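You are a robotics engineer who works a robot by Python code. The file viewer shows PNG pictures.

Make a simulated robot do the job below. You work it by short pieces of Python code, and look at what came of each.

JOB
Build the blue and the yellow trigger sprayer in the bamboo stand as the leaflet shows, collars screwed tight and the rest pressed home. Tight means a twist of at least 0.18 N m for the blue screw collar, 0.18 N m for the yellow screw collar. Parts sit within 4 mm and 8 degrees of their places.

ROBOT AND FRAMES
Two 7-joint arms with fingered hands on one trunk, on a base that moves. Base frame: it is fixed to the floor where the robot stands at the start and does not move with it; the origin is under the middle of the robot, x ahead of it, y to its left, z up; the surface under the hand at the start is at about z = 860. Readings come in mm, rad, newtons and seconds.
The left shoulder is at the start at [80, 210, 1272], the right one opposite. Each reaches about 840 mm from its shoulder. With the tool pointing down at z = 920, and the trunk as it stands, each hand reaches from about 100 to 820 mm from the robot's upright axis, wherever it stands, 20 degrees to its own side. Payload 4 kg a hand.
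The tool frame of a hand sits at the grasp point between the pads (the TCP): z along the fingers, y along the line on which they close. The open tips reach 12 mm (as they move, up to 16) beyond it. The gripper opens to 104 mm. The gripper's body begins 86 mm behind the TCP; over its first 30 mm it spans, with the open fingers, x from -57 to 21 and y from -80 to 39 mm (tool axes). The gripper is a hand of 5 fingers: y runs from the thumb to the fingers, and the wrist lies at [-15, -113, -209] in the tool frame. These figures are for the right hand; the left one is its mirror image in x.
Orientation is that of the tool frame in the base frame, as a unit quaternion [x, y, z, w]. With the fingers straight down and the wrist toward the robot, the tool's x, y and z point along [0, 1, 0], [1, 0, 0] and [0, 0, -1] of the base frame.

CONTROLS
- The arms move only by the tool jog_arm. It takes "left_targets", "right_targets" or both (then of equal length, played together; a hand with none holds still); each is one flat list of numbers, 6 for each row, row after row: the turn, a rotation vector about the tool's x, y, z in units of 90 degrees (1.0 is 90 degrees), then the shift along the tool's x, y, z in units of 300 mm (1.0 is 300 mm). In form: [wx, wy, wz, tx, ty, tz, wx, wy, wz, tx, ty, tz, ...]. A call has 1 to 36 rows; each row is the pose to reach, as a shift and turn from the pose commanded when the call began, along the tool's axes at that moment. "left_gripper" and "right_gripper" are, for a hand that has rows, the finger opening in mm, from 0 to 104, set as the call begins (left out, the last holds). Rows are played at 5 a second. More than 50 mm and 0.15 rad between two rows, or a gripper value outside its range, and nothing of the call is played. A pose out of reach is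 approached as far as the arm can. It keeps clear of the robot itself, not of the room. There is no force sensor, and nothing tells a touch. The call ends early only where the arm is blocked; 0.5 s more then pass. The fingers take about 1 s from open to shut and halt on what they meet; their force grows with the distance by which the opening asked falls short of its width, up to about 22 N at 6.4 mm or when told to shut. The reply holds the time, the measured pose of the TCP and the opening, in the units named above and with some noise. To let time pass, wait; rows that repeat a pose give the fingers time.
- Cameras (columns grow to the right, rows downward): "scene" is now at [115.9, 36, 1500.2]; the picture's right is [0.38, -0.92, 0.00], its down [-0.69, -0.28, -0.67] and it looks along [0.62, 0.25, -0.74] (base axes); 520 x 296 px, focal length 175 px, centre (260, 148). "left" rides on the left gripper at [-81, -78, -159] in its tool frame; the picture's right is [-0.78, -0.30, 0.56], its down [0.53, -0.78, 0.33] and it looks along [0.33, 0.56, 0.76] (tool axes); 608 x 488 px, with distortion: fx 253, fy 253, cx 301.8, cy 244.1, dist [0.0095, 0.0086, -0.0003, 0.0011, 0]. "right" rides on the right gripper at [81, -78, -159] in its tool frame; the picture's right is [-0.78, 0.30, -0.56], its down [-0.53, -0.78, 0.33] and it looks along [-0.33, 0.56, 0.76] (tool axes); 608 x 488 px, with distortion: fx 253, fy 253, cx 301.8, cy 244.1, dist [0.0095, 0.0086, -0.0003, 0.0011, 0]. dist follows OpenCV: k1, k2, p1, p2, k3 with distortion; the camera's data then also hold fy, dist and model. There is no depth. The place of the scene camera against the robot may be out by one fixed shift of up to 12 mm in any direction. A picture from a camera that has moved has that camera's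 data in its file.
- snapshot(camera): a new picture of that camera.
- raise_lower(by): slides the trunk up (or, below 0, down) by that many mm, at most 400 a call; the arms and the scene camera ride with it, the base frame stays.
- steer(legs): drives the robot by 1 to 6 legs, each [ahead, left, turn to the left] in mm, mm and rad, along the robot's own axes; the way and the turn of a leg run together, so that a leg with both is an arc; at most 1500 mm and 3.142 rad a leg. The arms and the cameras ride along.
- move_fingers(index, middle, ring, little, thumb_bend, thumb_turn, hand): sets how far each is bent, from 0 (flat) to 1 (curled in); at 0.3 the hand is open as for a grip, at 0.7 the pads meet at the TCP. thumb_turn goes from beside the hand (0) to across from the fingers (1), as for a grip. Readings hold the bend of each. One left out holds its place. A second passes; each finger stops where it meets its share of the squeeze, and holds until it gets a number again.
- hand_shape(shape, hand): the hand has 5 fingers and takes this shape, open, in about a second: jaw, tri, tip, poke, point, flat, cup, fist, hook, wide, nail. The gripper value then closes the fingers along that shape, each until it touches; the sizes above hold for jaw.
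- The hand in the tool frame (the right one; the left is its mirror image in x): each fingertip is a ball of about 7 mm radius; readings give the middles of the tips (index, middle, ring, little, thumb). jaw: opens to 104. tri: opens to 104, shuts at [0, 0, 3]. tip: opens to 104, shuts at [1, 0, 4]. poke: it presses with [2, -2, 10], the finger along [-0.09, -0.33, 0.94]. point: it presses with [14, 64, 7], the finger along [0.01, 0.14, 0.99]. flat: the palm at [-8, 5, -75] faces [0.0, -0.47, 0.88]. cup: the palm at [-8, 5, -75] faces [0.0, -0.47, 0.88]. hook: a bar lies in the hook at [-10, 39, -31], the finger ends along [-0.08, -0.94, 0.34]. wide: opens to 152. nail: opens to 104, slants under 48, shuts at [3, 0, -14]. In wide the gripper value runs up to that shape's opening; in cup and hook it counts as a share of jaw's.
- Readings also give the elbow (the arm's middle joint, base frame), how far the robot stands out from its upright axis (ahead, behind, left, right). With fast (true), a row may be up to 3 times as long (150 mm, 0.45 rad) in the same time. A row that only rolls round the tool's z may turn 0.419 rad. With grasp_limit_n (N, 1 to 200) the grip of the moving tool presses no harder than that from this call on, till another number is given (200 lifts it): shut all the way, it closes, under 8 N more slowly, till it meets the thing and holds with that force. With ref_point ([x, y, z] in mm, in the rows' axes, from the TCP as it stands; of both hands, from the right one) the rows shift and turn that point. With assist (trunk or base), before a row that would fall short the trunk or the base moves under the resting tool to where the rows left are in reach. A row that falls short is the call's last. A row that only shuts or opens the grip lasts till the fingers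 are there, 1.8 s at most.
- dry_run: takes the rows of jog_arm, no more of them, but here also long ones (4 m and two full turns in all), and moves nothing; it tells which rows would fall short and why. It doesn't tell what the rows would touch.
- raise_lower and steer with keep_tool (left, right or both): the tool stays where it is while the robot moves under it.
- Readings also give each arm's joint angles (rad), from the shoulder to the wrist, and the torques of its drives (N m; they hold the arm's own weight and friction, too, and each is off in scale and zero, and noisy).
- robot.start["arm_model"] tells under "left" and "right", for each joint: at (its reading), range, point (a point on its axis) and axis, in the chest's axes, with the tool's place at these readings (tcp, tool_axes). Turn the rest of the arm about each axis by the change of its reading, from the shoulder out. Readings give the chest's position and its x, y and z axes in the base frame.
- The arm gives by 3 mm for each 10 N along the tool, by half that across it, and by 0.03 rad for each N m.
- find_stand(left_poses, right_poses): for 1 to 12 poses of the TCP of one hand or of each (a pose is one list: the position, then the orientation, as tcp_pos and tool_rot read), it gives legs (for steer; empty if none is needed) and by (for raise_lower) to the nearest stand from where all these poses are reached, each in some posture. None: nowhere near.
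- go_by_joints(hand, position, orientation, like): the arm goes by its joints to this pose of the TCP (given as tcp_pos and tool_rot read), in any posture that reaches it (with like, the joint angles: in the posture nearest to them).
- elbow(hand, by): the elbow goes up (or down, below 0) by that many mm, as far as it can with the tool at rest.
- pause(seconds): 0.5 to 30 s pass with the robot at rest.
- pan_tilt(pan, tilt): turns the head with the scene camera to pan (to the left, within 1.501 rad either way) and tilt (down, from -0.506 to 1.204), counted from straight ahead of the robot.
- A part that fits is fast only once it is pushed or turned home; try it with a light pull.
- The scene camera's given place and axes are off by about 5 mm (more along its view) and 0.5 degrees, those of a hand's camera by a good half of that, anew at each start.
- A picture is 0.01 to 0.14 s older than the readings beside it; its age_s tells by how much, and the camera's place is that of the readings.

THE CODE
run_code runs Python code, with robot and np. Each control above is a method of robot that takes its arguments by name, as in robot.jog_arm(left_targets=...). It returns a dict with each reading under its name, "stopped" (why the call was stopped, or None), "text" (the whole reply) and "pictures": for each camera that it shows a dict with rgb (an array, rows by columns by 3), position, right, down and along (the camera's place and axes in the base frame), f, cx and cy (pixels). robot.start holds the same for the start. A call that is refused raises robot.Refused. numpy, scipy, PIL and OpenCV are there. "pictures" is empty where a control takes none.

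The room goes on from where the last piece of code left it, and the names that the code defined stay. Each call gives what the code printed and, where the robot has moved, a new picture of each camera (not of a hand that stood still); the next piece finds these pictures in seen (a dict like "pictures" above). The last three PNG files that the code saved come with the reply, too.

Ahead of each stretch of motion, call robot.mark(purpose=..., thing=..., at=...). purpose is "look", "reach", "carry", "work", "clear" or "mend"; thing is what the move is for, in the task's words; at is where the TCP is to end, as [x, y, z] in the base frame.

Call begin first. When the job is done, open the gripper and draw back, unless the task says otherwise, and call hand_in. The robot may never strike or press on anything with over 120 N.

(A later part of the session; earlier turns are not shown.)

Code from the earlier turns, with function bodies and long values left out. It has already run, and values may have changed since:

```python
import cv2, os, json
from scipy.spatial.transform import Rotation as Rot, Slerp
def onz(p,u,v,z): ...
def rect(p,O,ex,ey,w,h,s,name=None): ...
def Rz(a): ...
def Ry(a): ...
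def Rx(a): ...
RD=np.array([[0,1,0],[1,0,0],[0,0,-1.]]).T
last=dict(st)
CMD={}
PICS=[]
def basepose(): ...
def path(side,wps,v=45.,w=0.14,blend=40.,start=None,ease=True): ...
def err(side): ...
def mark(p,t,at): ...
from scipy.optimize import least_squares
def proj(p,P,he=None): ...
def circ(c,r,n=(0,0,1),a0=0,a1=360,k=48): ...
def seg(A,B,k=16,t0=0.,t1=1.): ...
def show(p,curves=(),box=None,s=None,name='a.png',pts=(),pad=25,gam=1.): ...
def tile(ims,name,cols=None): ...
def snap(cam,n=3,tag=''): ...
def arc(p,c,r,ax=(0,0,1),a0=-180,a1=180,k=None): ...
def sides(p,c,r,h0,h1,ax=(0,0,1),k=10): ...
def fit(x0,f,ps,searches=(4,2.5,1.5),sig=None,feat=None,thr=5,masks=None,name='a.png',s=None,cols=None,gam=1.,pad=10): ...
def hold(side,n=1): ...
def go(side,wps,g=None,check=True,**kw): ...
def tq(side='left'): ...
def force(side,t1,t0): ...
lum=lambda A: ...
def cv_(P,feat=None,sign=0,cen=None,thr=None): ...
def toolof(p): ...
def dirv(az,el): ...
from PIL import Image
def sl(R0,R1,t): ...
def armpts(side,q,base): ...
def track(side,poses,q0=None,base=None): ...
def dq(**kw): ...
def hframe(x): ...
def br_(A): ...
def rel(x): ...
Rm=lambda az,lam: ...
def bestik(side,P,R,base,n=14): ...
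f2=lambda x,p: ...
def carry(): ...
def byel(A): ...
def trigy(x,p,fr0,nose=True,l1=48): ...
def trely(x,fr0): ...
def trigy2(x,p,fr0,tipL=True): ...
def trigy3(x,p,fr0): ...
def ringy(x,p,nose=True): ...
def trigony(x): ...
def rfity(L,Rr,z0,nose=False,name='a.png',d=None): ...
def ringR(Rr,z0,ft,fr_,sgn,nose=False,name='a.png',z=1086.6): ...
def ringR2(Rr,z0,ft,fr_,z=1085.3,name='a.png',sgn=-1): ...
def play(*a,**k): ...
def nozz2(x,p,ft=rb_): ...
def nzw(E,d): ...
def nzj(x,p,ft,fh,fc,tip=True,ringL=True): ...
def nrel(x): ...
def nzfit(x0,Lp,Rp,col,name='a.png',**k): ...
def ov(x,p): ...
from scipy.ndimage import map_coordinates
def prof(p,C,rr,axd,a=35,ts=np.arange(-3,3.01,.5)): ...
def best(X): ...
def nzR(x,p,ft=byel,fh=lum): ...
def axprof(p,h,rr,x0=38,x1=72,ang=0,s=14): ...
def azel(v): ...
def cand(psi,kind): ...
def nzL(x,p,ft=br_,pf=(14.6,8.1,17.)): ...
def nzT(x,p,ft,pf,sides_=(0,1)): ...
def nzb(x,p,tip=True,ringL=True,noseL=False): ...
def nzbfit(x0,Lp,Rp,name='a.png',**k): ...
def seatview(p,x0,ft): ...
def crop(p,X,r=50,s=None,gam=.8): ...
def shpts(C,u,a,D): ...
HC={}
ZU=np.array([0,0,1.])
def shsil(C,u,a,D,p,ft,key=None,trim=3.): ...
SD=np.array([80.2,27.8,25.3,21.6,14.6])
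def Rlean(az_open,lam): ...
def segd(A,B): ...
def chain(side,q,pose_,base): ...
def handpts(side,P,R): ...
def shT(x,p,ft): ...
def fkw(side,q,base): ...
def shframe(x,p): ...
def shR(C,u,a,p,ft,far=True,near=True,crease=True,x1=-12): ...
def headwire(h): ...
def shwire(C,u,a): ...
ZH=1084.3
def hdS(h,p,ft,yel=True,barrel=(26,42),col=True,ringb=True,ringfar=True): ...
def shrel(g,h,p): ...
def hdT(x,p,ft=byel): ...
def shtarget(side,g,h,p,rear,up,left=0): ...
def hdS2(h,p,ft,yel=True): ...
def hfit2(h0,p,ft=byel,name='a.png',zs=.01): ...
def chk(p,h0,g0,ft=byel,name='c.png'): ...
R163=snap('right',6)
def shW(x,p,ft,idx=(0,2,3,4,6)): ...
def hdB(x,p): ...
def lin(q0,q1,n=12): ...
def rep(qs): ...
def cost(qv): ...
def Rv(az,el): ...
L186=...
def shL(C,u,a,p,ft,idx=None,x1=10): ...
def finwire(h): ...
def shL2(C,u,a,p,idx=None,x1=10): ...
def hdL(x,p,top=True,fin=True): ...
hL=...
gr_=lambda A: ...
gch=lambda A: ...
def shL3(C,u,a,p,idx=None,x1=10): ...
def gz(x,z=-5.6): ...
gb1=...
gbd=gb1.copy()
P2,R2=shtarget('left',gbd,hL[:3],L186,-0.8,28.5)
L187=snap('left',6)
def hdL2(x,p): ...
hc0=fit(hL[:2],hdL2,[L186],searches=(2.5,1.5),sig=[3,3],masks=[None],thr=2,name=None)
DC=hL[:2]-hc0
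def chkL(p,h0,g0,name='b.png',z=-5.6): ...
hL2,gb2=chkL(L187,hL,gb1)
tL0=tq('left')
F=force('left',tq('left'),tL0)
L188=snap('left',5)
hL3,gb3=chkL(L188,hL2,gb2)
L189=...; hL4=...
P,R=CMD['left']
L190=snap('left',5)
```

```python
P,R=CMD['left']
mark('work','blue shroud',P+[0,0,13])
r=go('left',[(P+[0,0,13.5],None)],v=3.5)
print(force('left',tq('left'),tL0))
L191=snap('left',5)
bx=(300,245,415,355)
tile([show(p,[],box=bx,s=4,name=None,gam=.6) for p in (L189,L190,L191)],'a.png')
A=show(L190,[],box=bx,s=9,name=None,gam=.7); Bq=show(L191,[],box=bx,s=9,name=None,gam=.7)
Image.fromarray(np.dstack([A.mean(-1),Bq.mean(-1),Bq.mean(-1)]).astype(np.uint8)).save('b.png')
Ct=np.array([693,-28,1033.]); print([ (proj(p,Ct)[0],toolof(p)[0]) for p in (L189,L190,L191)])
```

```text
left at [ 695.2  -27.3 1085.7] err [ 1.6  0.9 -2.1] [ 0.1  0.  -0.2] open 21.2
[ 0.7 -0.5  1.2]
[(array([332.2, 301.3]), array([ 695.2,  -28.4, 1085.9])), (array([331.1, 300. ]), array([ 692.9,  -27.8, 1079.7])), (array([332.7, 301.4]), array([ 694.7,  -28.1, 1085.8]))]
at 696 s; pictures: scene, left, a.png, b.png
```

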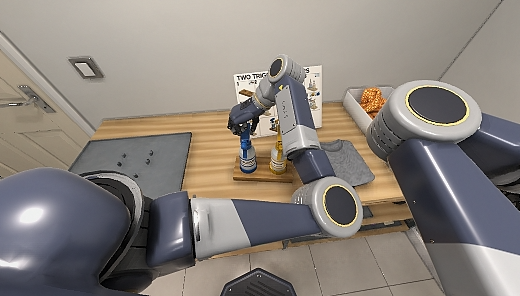

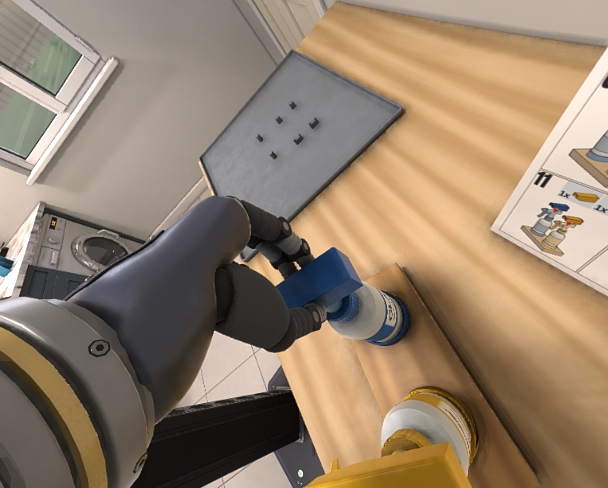

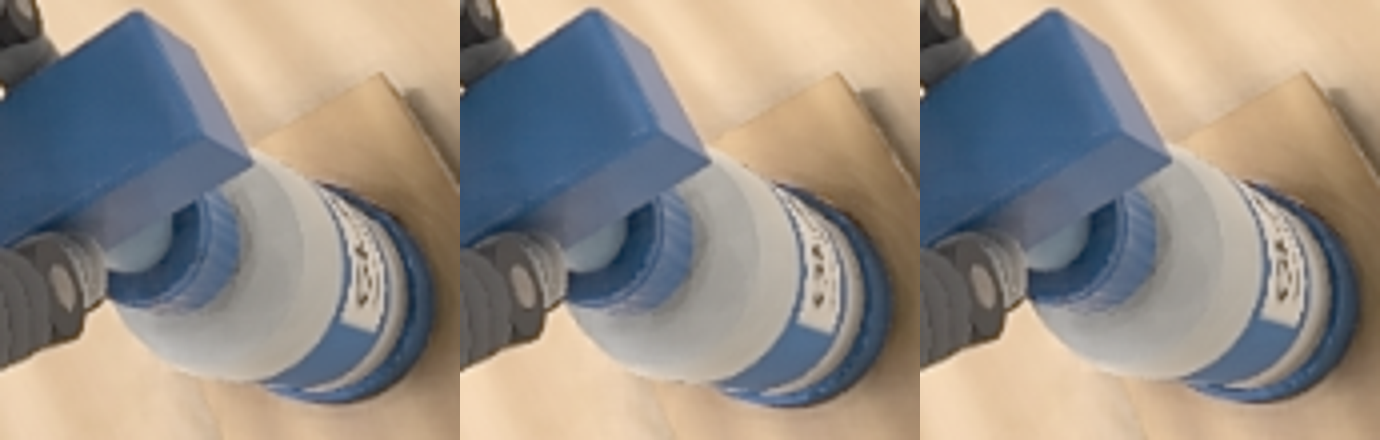

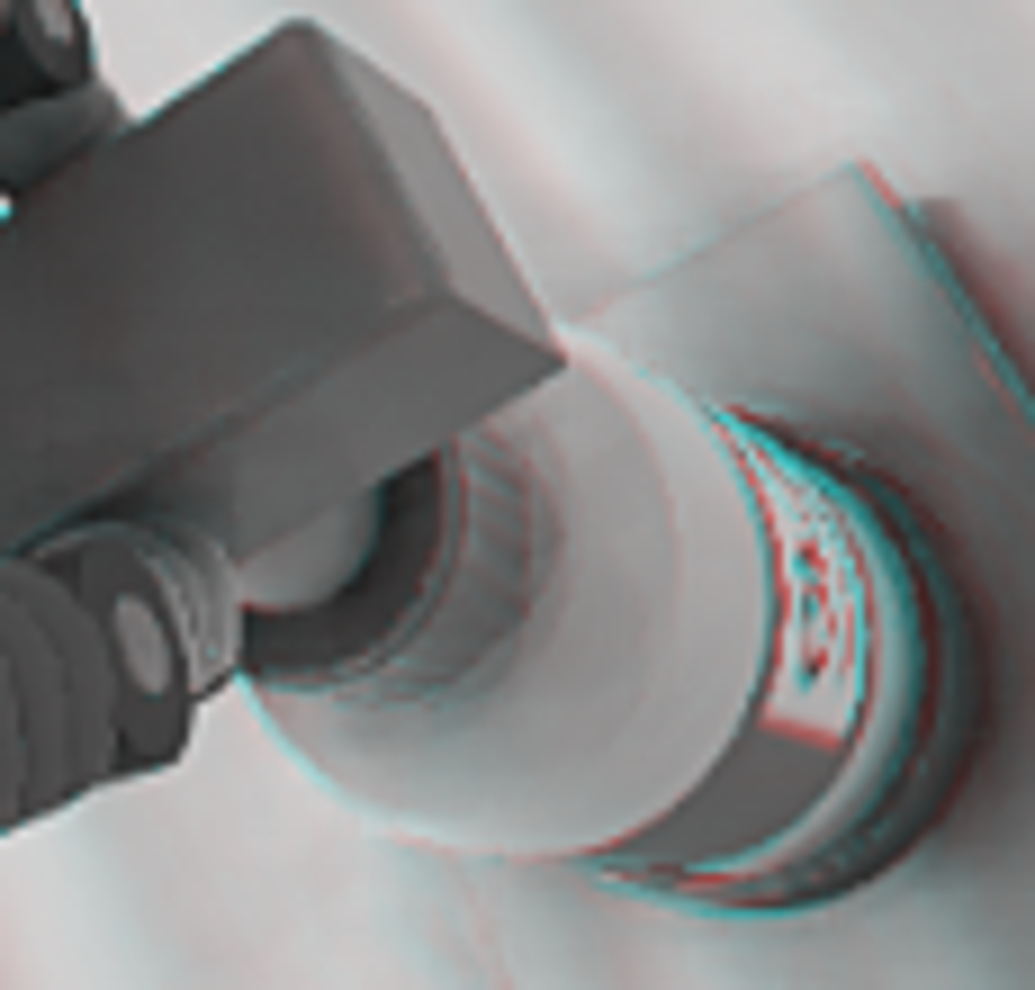

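```python
def reg(pa,pb,c,r0,r1,a0,a1):
    A=pa['rgb'].astype(float).mean(-1); Bq=pb['rgb'].astype(float).mean(-1)
    A=cv2.GaussianBlur(A,(0,0),.7); Bq=cv2.GaussianBlur(Bq,(0,0),.7)
    yy,xx=np.mgrid[270:350,315:400]; rr=np.hypot(xx-c[0],yy-c[1]); an=np.degrees(np.arctan2(yy-c[1],xx-c[0]))
    m=(rr>r0)&(rr<r1)&(an>a0)&(an<a1); X=xx[m].astype(float); Y=yy[m].astype(float); a=A[yy[m],xx[m]]
    f=lambda v: map_coordinates(Bq,[c[1]+(Y-c[1])*(1+v[2]/100)+v[1],c[0]+(X-c[0])*(1+v[2]/100)+v[0]],order=3)*v[3]+v[4]-a
    return least_squares(f,[0,0,0,1,0],loss='soft_l1',f_scale=4).x
np.set_printoptions(precision=2)
for nm,pb in(('189 (not latched, same height)',L189),('191 (lifted)',L191)):
    print(nm,'collar',reg(L190,pb,(337,304),4,24,-15,110),'shoulder',reg(L190,pb,(355,309),22,36,-50,160))
np.set_printoptions(precision=1)
S1=snap('scene',8)
sc=[p for p in PICS if p['cam']=='scene']; print([(p['id'],np.round(p['position'])) for p in sc[-4:]])
show(S1,[],box=(222,105,302,185),s=11,name='a.png',gam=.8);
```

```text
189 (not latched, same height) collar [ 1.68  0.05 -0.01  1.02 -0.67] shoulder [ 1.37 -0.15 -1.37  1.03  0.52]
191 (lifted) collar [ 0.78 -0.62  0.04  1.01 -0.05] shoulder [ 0.74 -1.05  0.38  0.97  4.14]
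[(121, array([ 263.,  -28., 1579.])), (128, array([ 263.,  -27., 1579.])), (173, array([ 263.,  -25., 1579.])), (436, array([ 285., -121., 1490.]))]
a.png box (222, 105, 302, 185) scale 11
at 696 s; pictures: a.png
```

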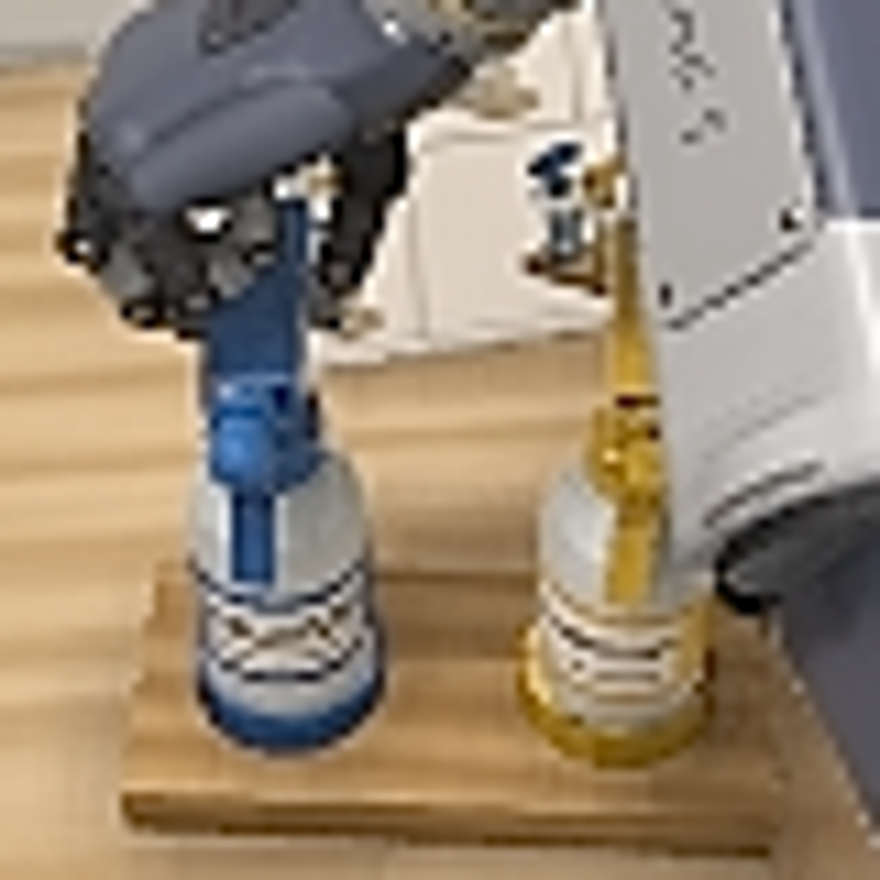

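```python
P,R=CMD['left']; Q=Rz(-1.5); ax_=np.array([693,-28,0])
Pq=ax_+Q@(P-ax_); Rq=Q@R
mark('carry','blue sprayer',Pq-[0,0,6])
r=play(left=[(P*.5+Pq*.5-[0,0,1],sl(R,Rq,.5)),(Pq-[0,0,3],Rq),(Pq-[0,0,6],Rq),(Pq-[0,0,8.5],Rq)])
print(force('left',tq('left'),tL0))
S2=snap('scene',8)
def shift(pa,pb,box):
    A=cv2.GaussianBlur(pa['rgb'].astype(float).mean(-1),(0,0),.6); Bq=cv2.GaussianBlur(pb['rgb'].astype(float).mean(-1),(0,0),.6)
    yy,xx=np.mgrid[box[1]:box[3],box[0]:box[2]]; a=A[yy,xx].ravel()
    return least_squares(lambda v: map_coordinates(Bq,[yy.ravel()+v[1],xx.ravel()+v[0]],order=3)*v[2]+v[3]-a,[0,0,1,0]).x[:2].round(2).tolist()
for nm,bx_ in dict(shoulder=(239,146,257,160),label=(242,158,254,168),boot=(241,169,256,176),stand=(232,174,290,184)).items(): print(nm,shift(S1,S2,bx_))
print('per mm',proj(S2,[660,-28,950])[0]-proj(S2,[660,-28,955])[0])
```

```text
left at [ 693.1  -28.3 1082.3] err [-0.5 -0.1  3. ] [ 0.2 -0.1  0.1] open 21.3
[-0.   0.9 -8.5]
shoulder [-0.46, 0.74]
label [0.28, 0.64]
boot [0.03, -0.03]
stand [0.06, -0.05]
per mm [0.1 0.8]
at 697 s; pictures: scene, left
```

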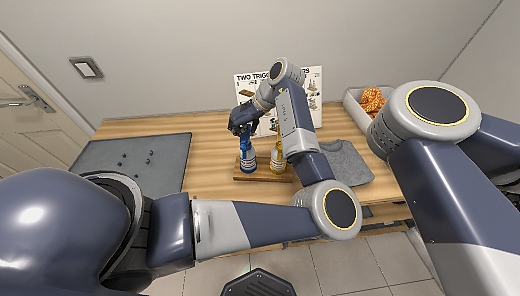

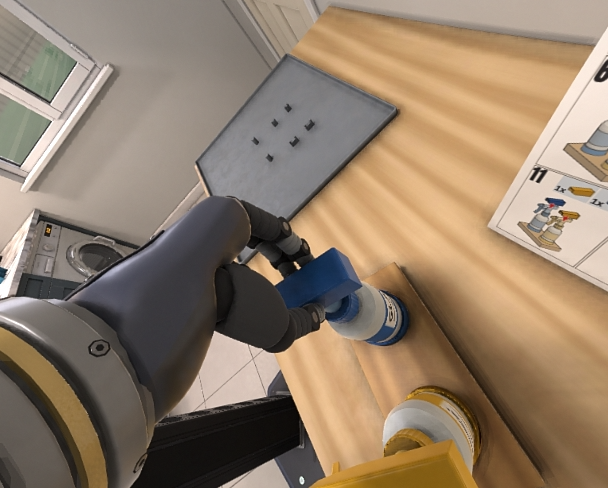

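```python
mark('clear','blue shroud',Pq+[0,0,45])
pl=[(Pq-[0,0,6.5],Rq),(Pq-[0,0,5.5],Rq)]+path('left',[(Pq+[0,0,18],None,10),(Pq+[-25,-25,70],None,22)],v=12,blend=8,start=(Pq-[0,0,5.5],Rq))
print(dq(left=pl))
r=play(left=pl,lg=50)
L192=snap('left',6)
HC.clear()
def shW2(x,p,ft,key):
    Q=Rz(x[3])@Ry(x[4])@Rx(x[5]); return shsil(np.array(x[:3]),Q[:,0],Q[:,2],SD,p,ft,key=key)
Cb=np.array([692.5,-28,ZH+3]); Cy=np.array([698.5,-149.5,ZH+3])
show(L192,shwire(Cb,dirv(181.7,0),ZU)+shwire(Cy,dirv(181.7,0),ZU)+[circ([693,-28,1011.5],17.5),circ([699,-149.5,1011.5],17.5),circ([693,-28,908.5],35),circ([699,-149.5,908.5],35)],name='a.png',s=5,gam=.7,box=(250,240,500,488));
```

```text
every row is in reach
left at [ 668.5  -53.2 1155. ] err [-0.1 -0.  -2.8] [0.1 0.1 0. ] open 49.7
a.png box (250, 240, 500, 488) scale 5
at 700 s; pictures: scene, left, a.png
```

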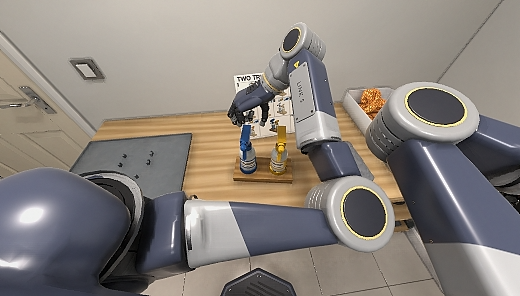

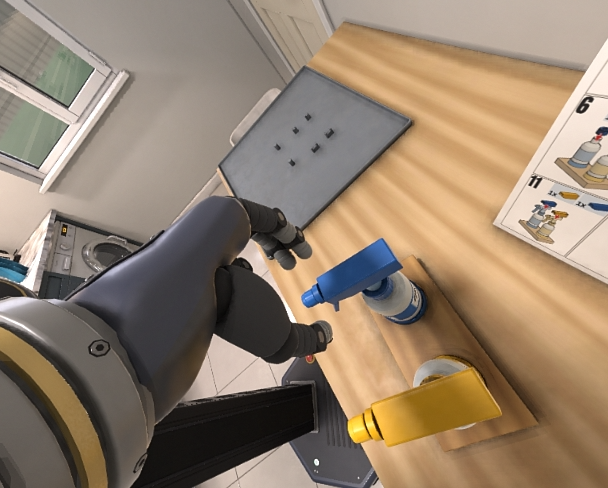

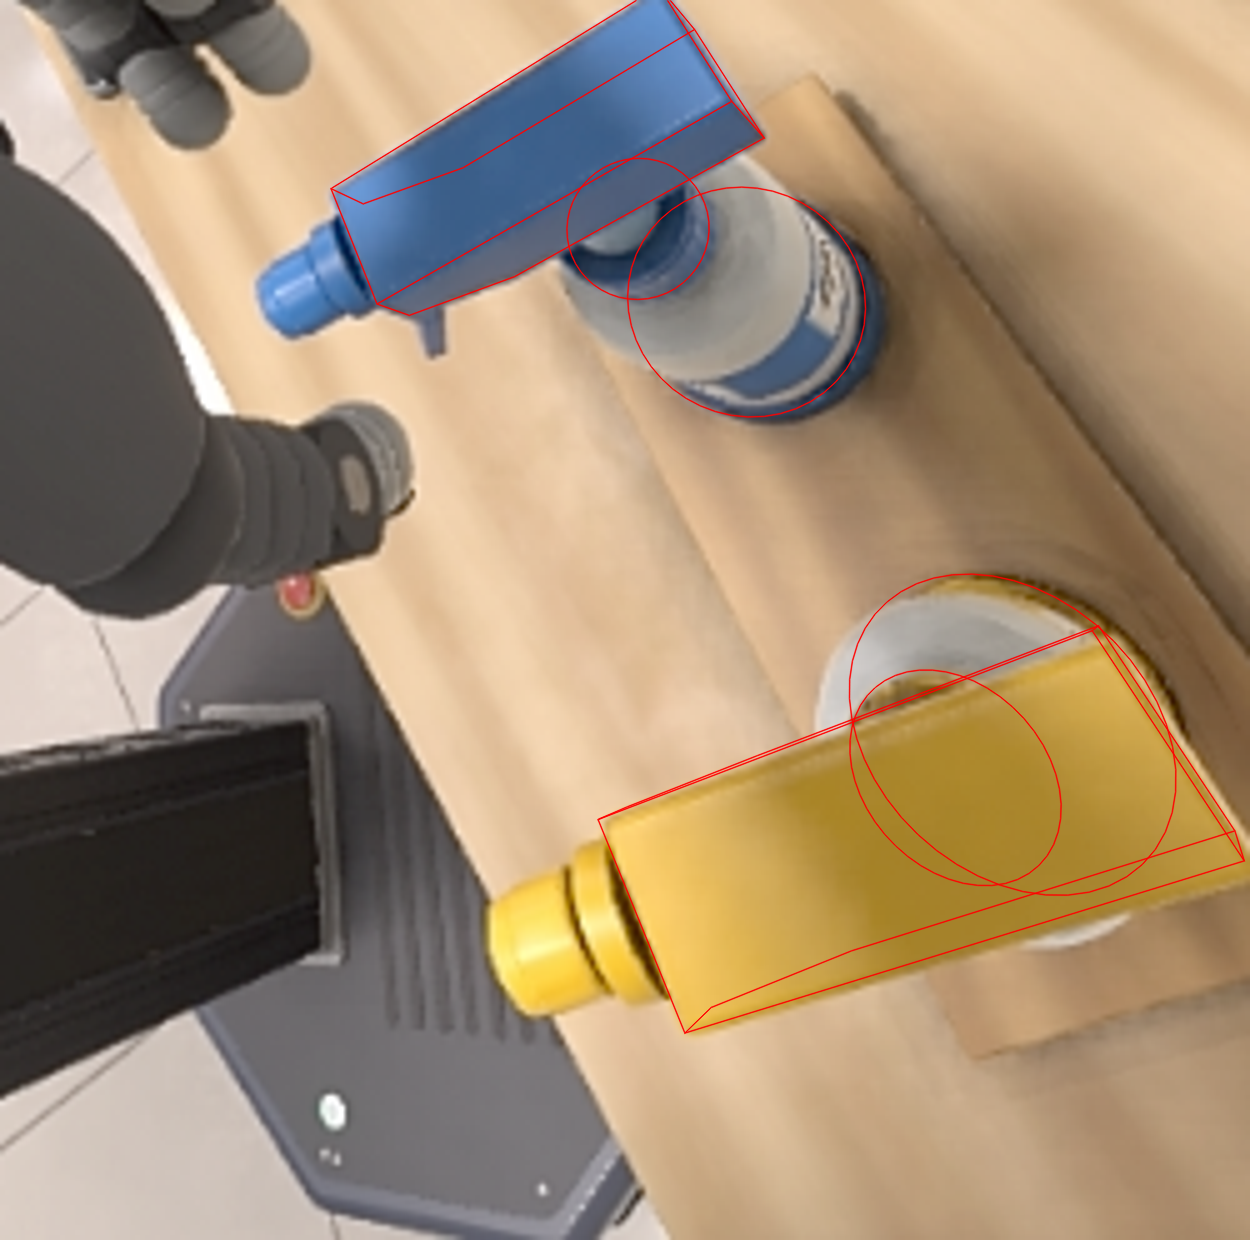

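```python
HC.clear()
fb=fit([692.5,-28,181.7],lambda x,p:shW2([x[0],x[1],ZH+3,x[2],0,0],p,br_,'b'),[L192],searches=(3,2,1.2),sig=[3,3,3],masks=[None],thr=4,name=None)
fy=fit([698.5,-151,180.7],lambda x,p:shW2([x[0],x[1],ZH+3,x[2],0,0],p,byel,'y'),[L192],searches=(4,2,1.2),sig=[3,3,3],masks=[None],thr=4,name=None)
print('line blue-yellow az',np.degrees(np.arctan2(fb[1]-fy[1],fb[0]-fy[0])),np.hypot(*(fb[:2]-fy[:2])))
im=rect(L192,np.array([770,50,887.]),np.array([0,-1,0.]),np.array([-1,0,0.]),290,150,4).copy()
Image.fromarray(im).save('a.png')
# stand corners picked in the picture
for nm,uv in dict(rear_left=(250+815/5-.5,240+73/5-.5),front_right=(250+975/5-.5,240+1057/5-.5),rear_right=(538.5,424.5)).items(): print(nm,onz(L192,uv,887.))
show(L192,shwire(np.r_[fb[:2],ZH+3],dirv(fb[2],0),ZU)+shwire(np.r_[fy[:2],ZH+3],dirv(fy[2],0),ZU),name='b.png',s=5,gam=.7,box=(290,225,550,465));
```

```text
fit [692.3 -28.5 182.1] sd [0.3 0.2 0.4] med 0.12 n 40
fit [ 698.7 -150.8  180.4] sd [0.2 0.2 0.3] med 0.2 n 45
line blue-yellow az 93.02023867636866 122.4833421359616
Traceback (most recent call last):
  File "code402", line 8, in <module>
    for nm,uv in dict(rear_left=(250+815/5-.5,240+73/5-.5),front_right=(250+975/5-.5,240+1057/5-.5),rear_right=(538.5,424.5)).items(): print(nm,onz(L192,uv,887.))
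                                                                                                                                                ~~~^^^^^^^^^^^^^^
TypeError: onz() missing 1 required positional argument: 'z'
at 700 s; pictures: a.png
```

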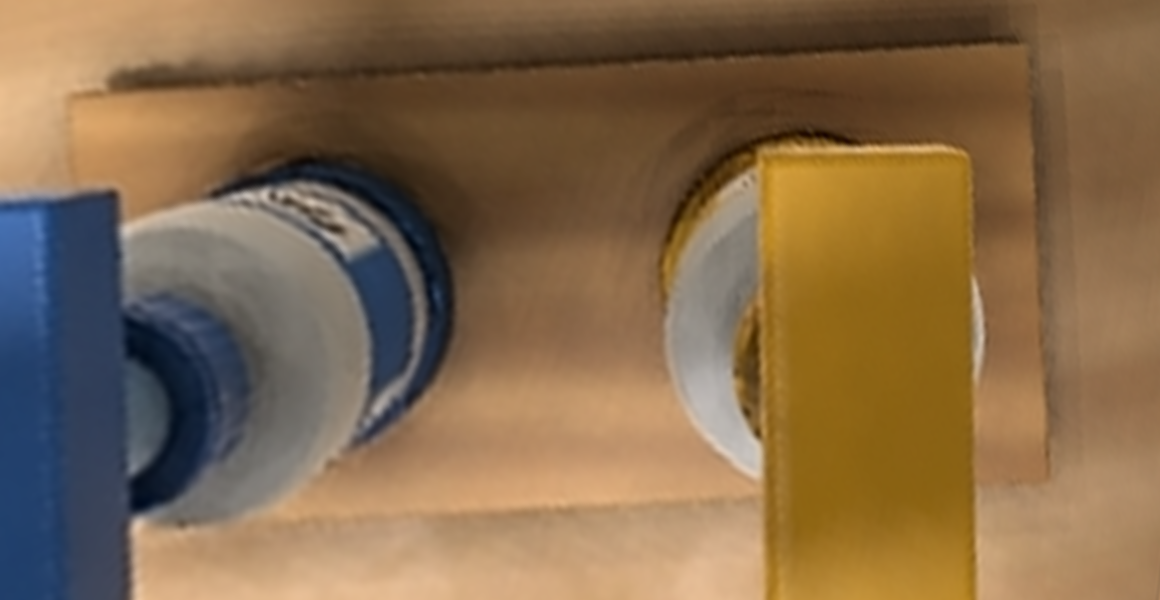

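```python
print([ (k,np.round(globals()[k],1)) for k in ('H1','H2','B1','B2','SC') if k in globals() and isinstance(globals()[k],np.ndarray) and globals()[k].size<12])
def stw(x,p,edges):
    c=np.array([x[0],x[1],x[5]]); u=dirv(x[2],0); v=dirv(x[2]-90,0); Lh,Wh=x[3]/2,x[4]/2; X=lambda a,b:c+u*a+v*b
    E_={'rear':seg(X(Lh-4,Wh),X(-Lh+4,Wh),40),'right':seg(X(-Lh,Wh-3),X(-Lh,-Wh+3),20),'left':seg(X(Lh,Wh-3),X(Lh,-Wh+3),20),'front':seg(X(Lh-4,-Wh),X(-Lh+4,-Wh),40)}
    return [cv_(E_[k],lum,0) for k in edges]
sL=fit([697,-89,92.9,239,109,887],lambda x,p:stw(x,p,('rear','right','left','front')),[L192],searches=(4,2,1.2),sig=[4,4,2,4,4,.01],masks=[None],thr=2,name='a.png',gam=.8)
sR=fit(sL,lambda x,p:stw(x,p,('rear','right','left','front')),[R163],searches=(4,2,1.2),sig=[4,4,2,.5,.5,.01],masks=[None],thr=2,name='b.png',gam=.8)
```

```text
[('H1', array([694. , -28. , 887.7])), ('H2', array([ 697.7, -152. ,  887.7])), ('B1', array([692.9, -27.8, 908.1])), ('B2', array([ 695.9, -151.3,  907.5]))]
fit [698.4 -88.6  93.  241.2 109.7 887. ] sd [0.2 0.7 0.2 1.3 0.4 0. ] med 0.11 n 74
fit [698.8 -89.   93.  239.7 109.4 887. ] sd [0.2 0.4 0.2 0.7 0.4 0. ] med 0.12 n 75
at 700 s; pictures: a.png, b.png
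```

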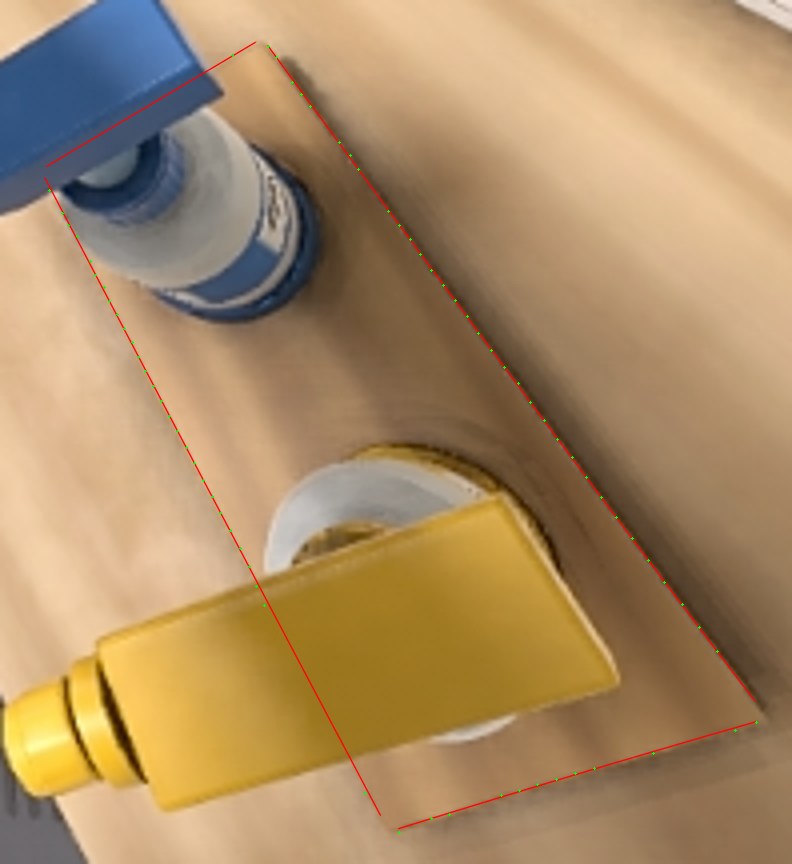

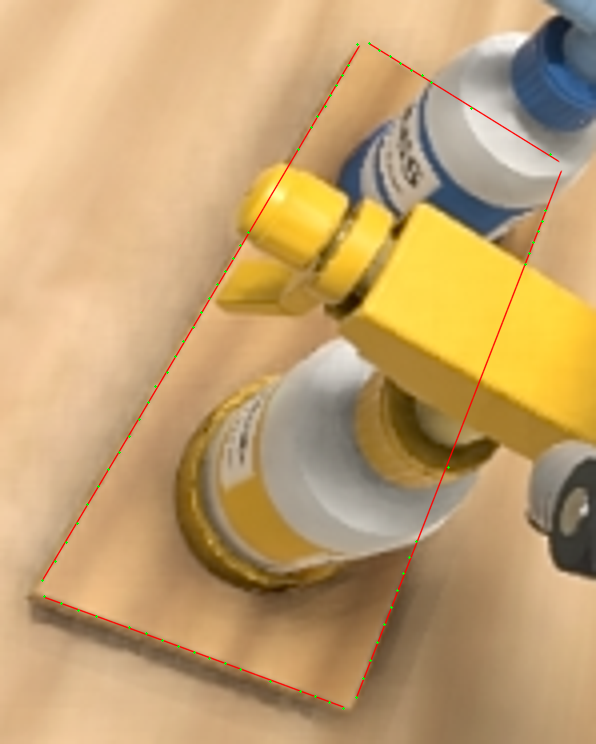

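```python
print(last['left_elbow'],last['right_elbow'])
Pl,Rl=CMD['left']; Pr,Rr=CMD['right']
RYg=Rz(90.7)@RD; PYg=np.array([700.3,-150.6,1082.])
pl=path('left',[(PYg+[0,0,45],RYg,25),(PYg,RYg,12)],v=25,blend=12)
for X,Rx_ in [(Pr,Rr),((380,-620,1020),Rz(-30)@RD),((400,-680,1000),Rz(-50)@RD),((300,-640,950),Rz(-40)@RD)]:
    pr=path('right',[(X,Rx_)],v=35) if X is not Pr else [(Pr,Rr)]
    n=max(len(pl),len(pr)); print(np.round(X),len(pl),len(pr),dq(left=(pl+[pl[-1]]*20)[:n],right=(pr+[pr[-1]]*20)[:n])[:220])
tl=track('left',pl); print(np.round(tl[-1][0],2),np.round(armpts('left',tl[-1][0],basepose())[[3,5]]))
```

```text
[380.5, -228.7, 1245.2] [472.5, -308.7, 1332.4]
[ 470. -580. 1120.] 10 1 every row is in reach
[ 380 -620 1020] 10 6 every row is in reach
[ 400 -680 1000] 10 7 every row is in reach
[ 300 -640  950] 10 9 every row is in reach
[-0.9  1.4  1.2  1.  -1.9 -1.9  1.6] [[ 397. -223. 1223.]
 [ 687. -264. 1291.]]
at 700 s; pictures: scene
```

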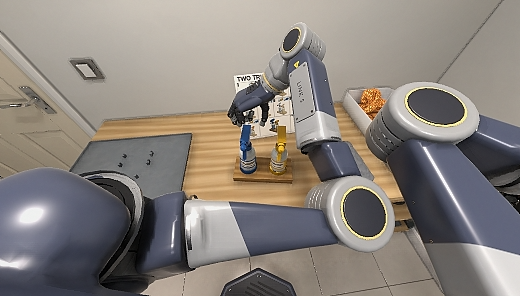

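```python
RYg=Rz(89.7)@RD; PYg=np.array([700.2,-150.8,1083.5])
pl=path('left',[(PYg+[0,0,42],RYg,25),(PYg,RYg,11)],v=25,blend=12)
mark('reach','yellow sprayer',PYg)
r=go('left',[(PYg+[0,0,42],RYg,25),(PYg,RYg,11)],v=25,blend=12,g=46)
L193=snap('left',4)
gq=gz(fit([1.5,0,0,0,0],lambda x,p:shL(*shframe(gz(x,-4.),p),p,byel,(0,1,2,3)),[L193],searches=(4,2,1.5),sig=[3,3,.5,.5,2],masks=[None],thr=4,name='a.png',gam=.7),-4.)
```

```text
left at [ 700.6 -149.6 1081.9] err [ 0.4  1.2 -1.6] [ 0.3 -0.2  0.1] open 45.8
fit [ 2.7  3.6  0.  -0.   0.2] sd [0.3 0.3 0.5 0.5 0.7] med 0.18 n 32
at 702 s; pictures: scene, left, a.png
```

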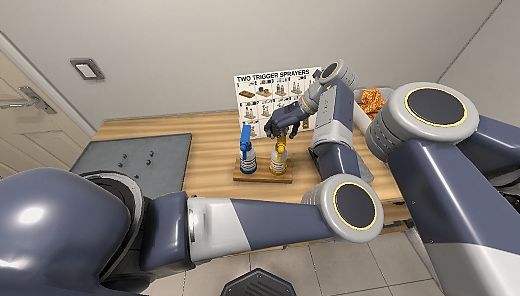

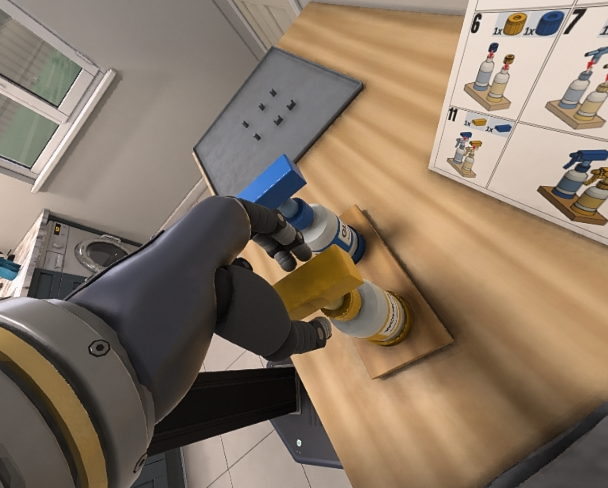

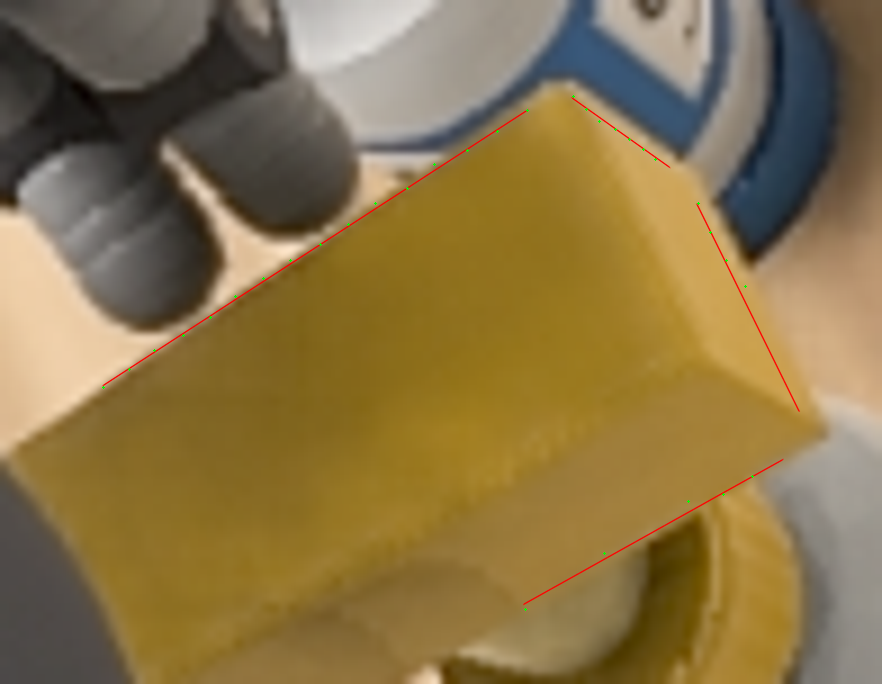

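```python
P,R=CMD['left']; P=P+[0,2.4,0]
r=play(left=[(P,R)])
r=play(left=hold('left',1),lg=0,grasp_limit_n=10)
Q=Rz(2.4); ax_=P+[1,0,0]; Pq=ax_+Q@(P-ax_); Rq=Q@R
mark('work','yellow sprayer',Pq)
r=play(left=[(P*.5+Pq*.5,sl(R,Rq,.5)),(Pq,Rq)])
L194=snap('left',4)
mark('clear','yellow sprayer',[668,-95,1160])
pl=[(Pq,Rq)]*2+path('left',[(Pq+[0,0,24],None,10),([668,-95,1160],Rz(88)@RD,24)],v=12,blend=8,start=(Pq,Rq))
t=dq(left=pl); print(t)
if 'short' not in t:
    r=play(left=pl,lg=52)
    L195=snap('left',6)
    HC.clear()
    fb=fit([692.5,-28,182],lambda x,p:shW2([x[0],x[1],ZH+3,x[2],0,0],p,br_,'b'),[L195],searches=(4,2,1.2),sig=[3,3,3],masks=[None],thr=4,name=None)
    fy=fit([698.5,-150,182.7],lambda x,p:shW2([x[0],x[1],ZH+3,x[2],0,0],p,byel,'y'),[L195],searches=(4,2,1.2),sig=[3,3,3],masks=[None],thr=4,name=None)
    sL=fit(sL,lambda x,p:stw(x,p,('rear','right','left','front')),[L195],searches=(4,2,1.2),sig=[4,4,2,.5,.5,.01],masks=[None],thr=2,name=None)
    show(L195,shwire(np.r_[fb[:2],ZH+3],dirv(fb[2],0),ZU)+shwire(np.r_[fy[:2],ZH+3],dirv(fy[2],0),ZU)+stw(sL,L195,('rear','right','left','front')),name='b.png',s=4,gam=.7,pad=35)
```

```text
left at [ 699.6 -147.2 1082.7] err [-0.6  1.2 -0.8] [ 0.2 -0.2  0.1] open 45.8
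left at [ 700.4 -149.1 1081.2] err [ 0.2 -0.7 -2.3] [ 0.3 -0.2  0.1] open 23.8
left at [ 700.1 -148.8 1081.4] err [-0.1 -0.4 -2.1] [ 0.5  0.  -0. ] open 24.0
every row is in reach
left at [ 668.2  -95.5 1159.8] err [ 0.2 -0.5 -0.2] [ 0.2 -0.2 -0.2] open 52.1
fit [692.3 -28.6 182.4] sd [0.3 0.2 0.6] med 0.1 n 35
fit [ 699.2 -150.6  183.4] sd [0.2 0.2 0.3] med 0.2 n 35
fit [698.3 -89.1  93.  241.3 109.7 887. ] sd [0.2 0.3 0.2 0.5 0.3 0. ] med 0.19 n 93
b.png box (270, 171, 550, 445) scale 4
at 709 s; pictures: scene, left, b.png
```

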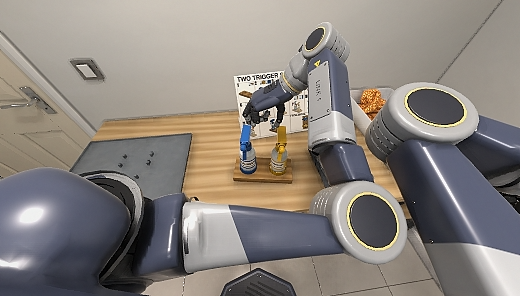

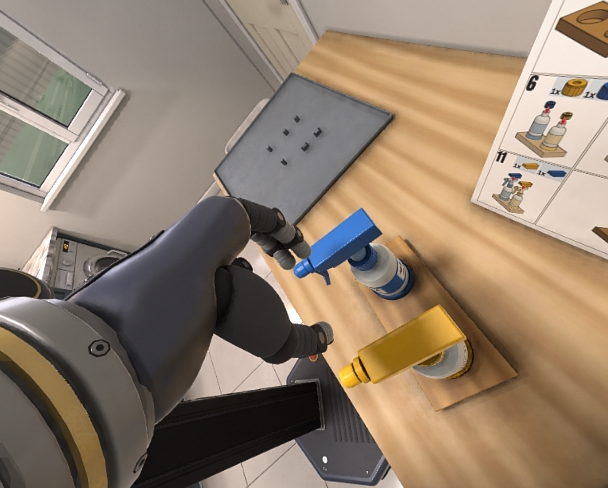

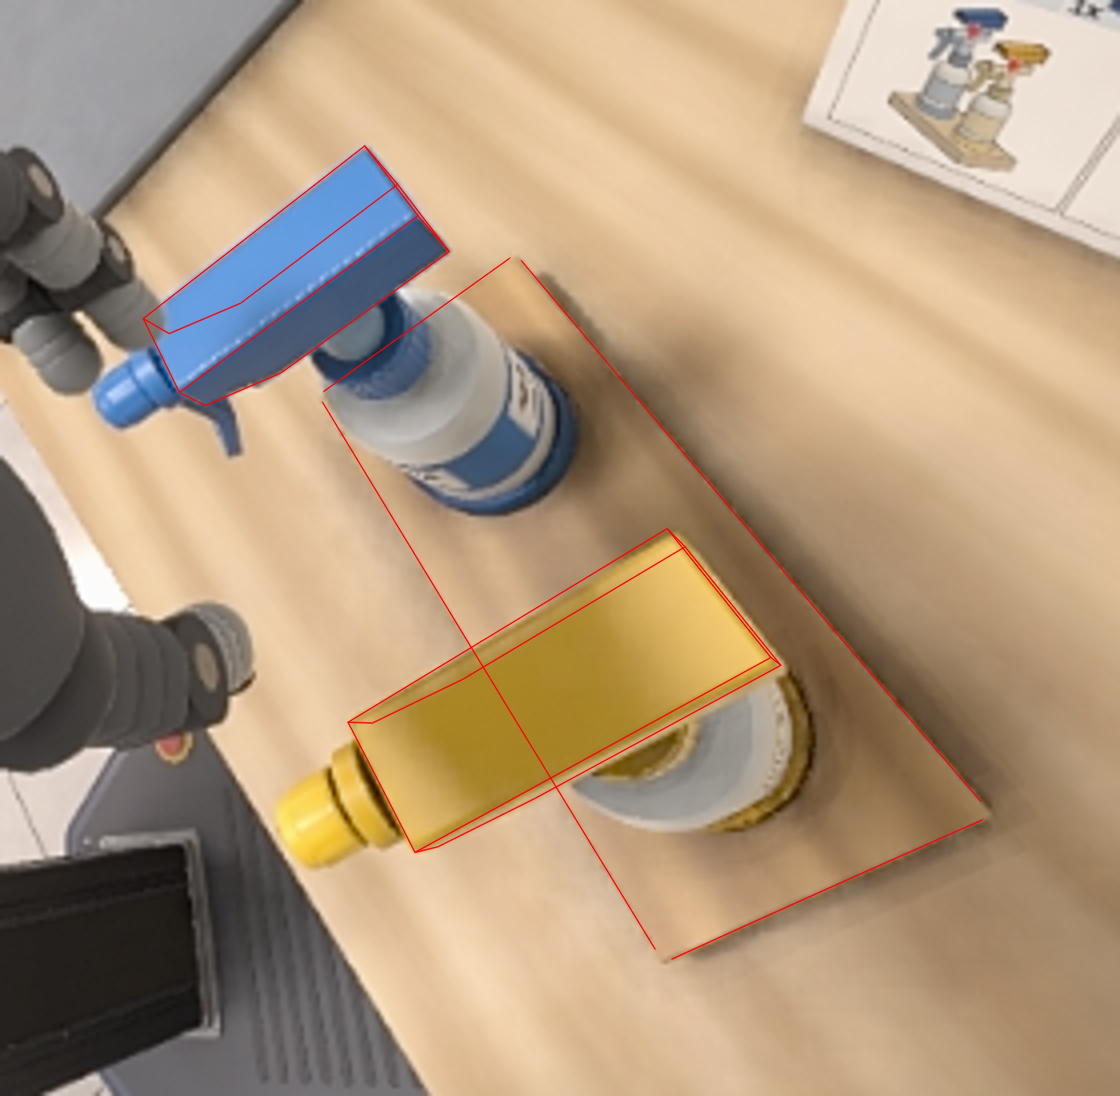

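```python
TGT=np.array([570,110,1185.])
pl=path('left',[(TGT,Rz(65)@RD)],v=35); t=dq(left=pl); print(t)
if 'short' not in t:
    mark('clear','both sprayers',TGT)
    r=play(left=pl,lg=70)
    S3=snap('scene',8); show(S3,[],box=(215,100,315,190),s=9,name='a.png',gam=.9)
    print(last['left_opening'],last['right_opening'],last['left_elbow'])
```

```text
every row is in reach
left at [ 573.2  110.4 1185.2] err [3.2 0.4 0.2] [0.2 0.2 0. ] open 70.6
a.png box (215, 100, 315, 190) scale 9
70.6 46.1 [392.3, -224.0, 1253.8]
at 711 s; pictures: scene, left, a.png
```

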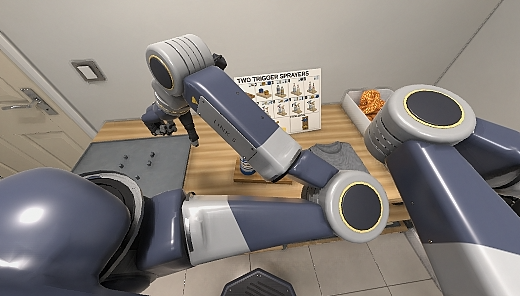

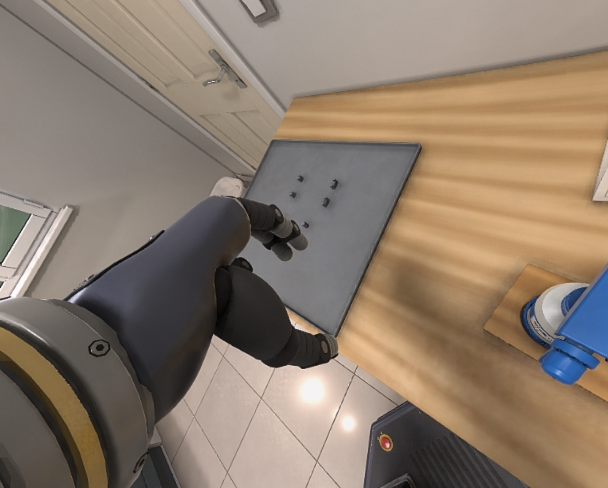

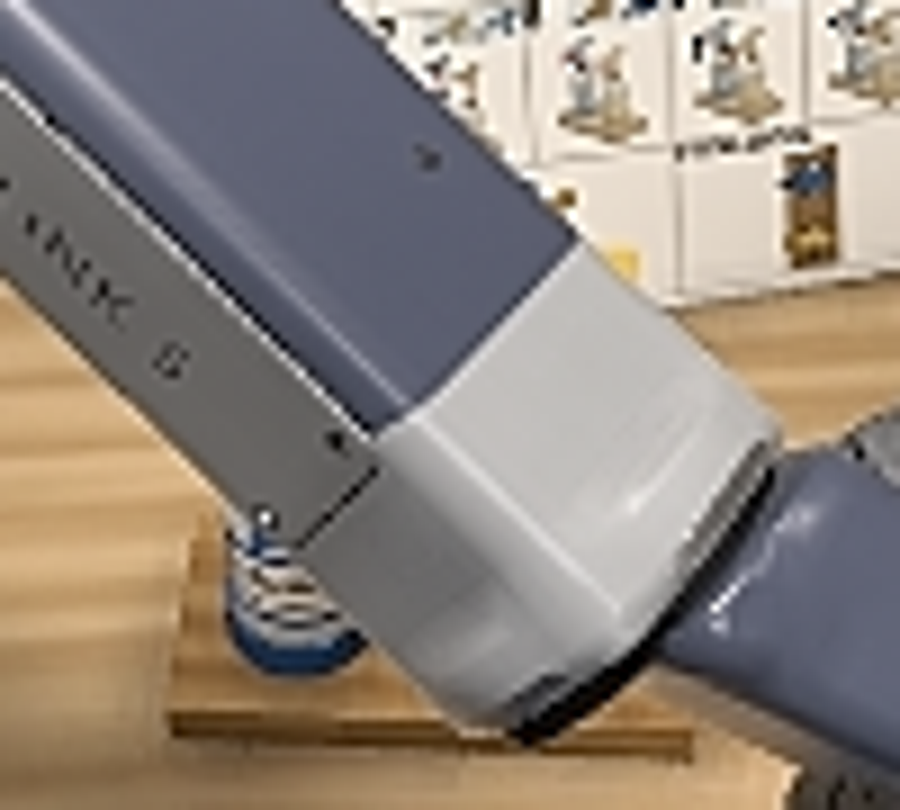

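Request:
hand_in()

```text
Handed in.
```

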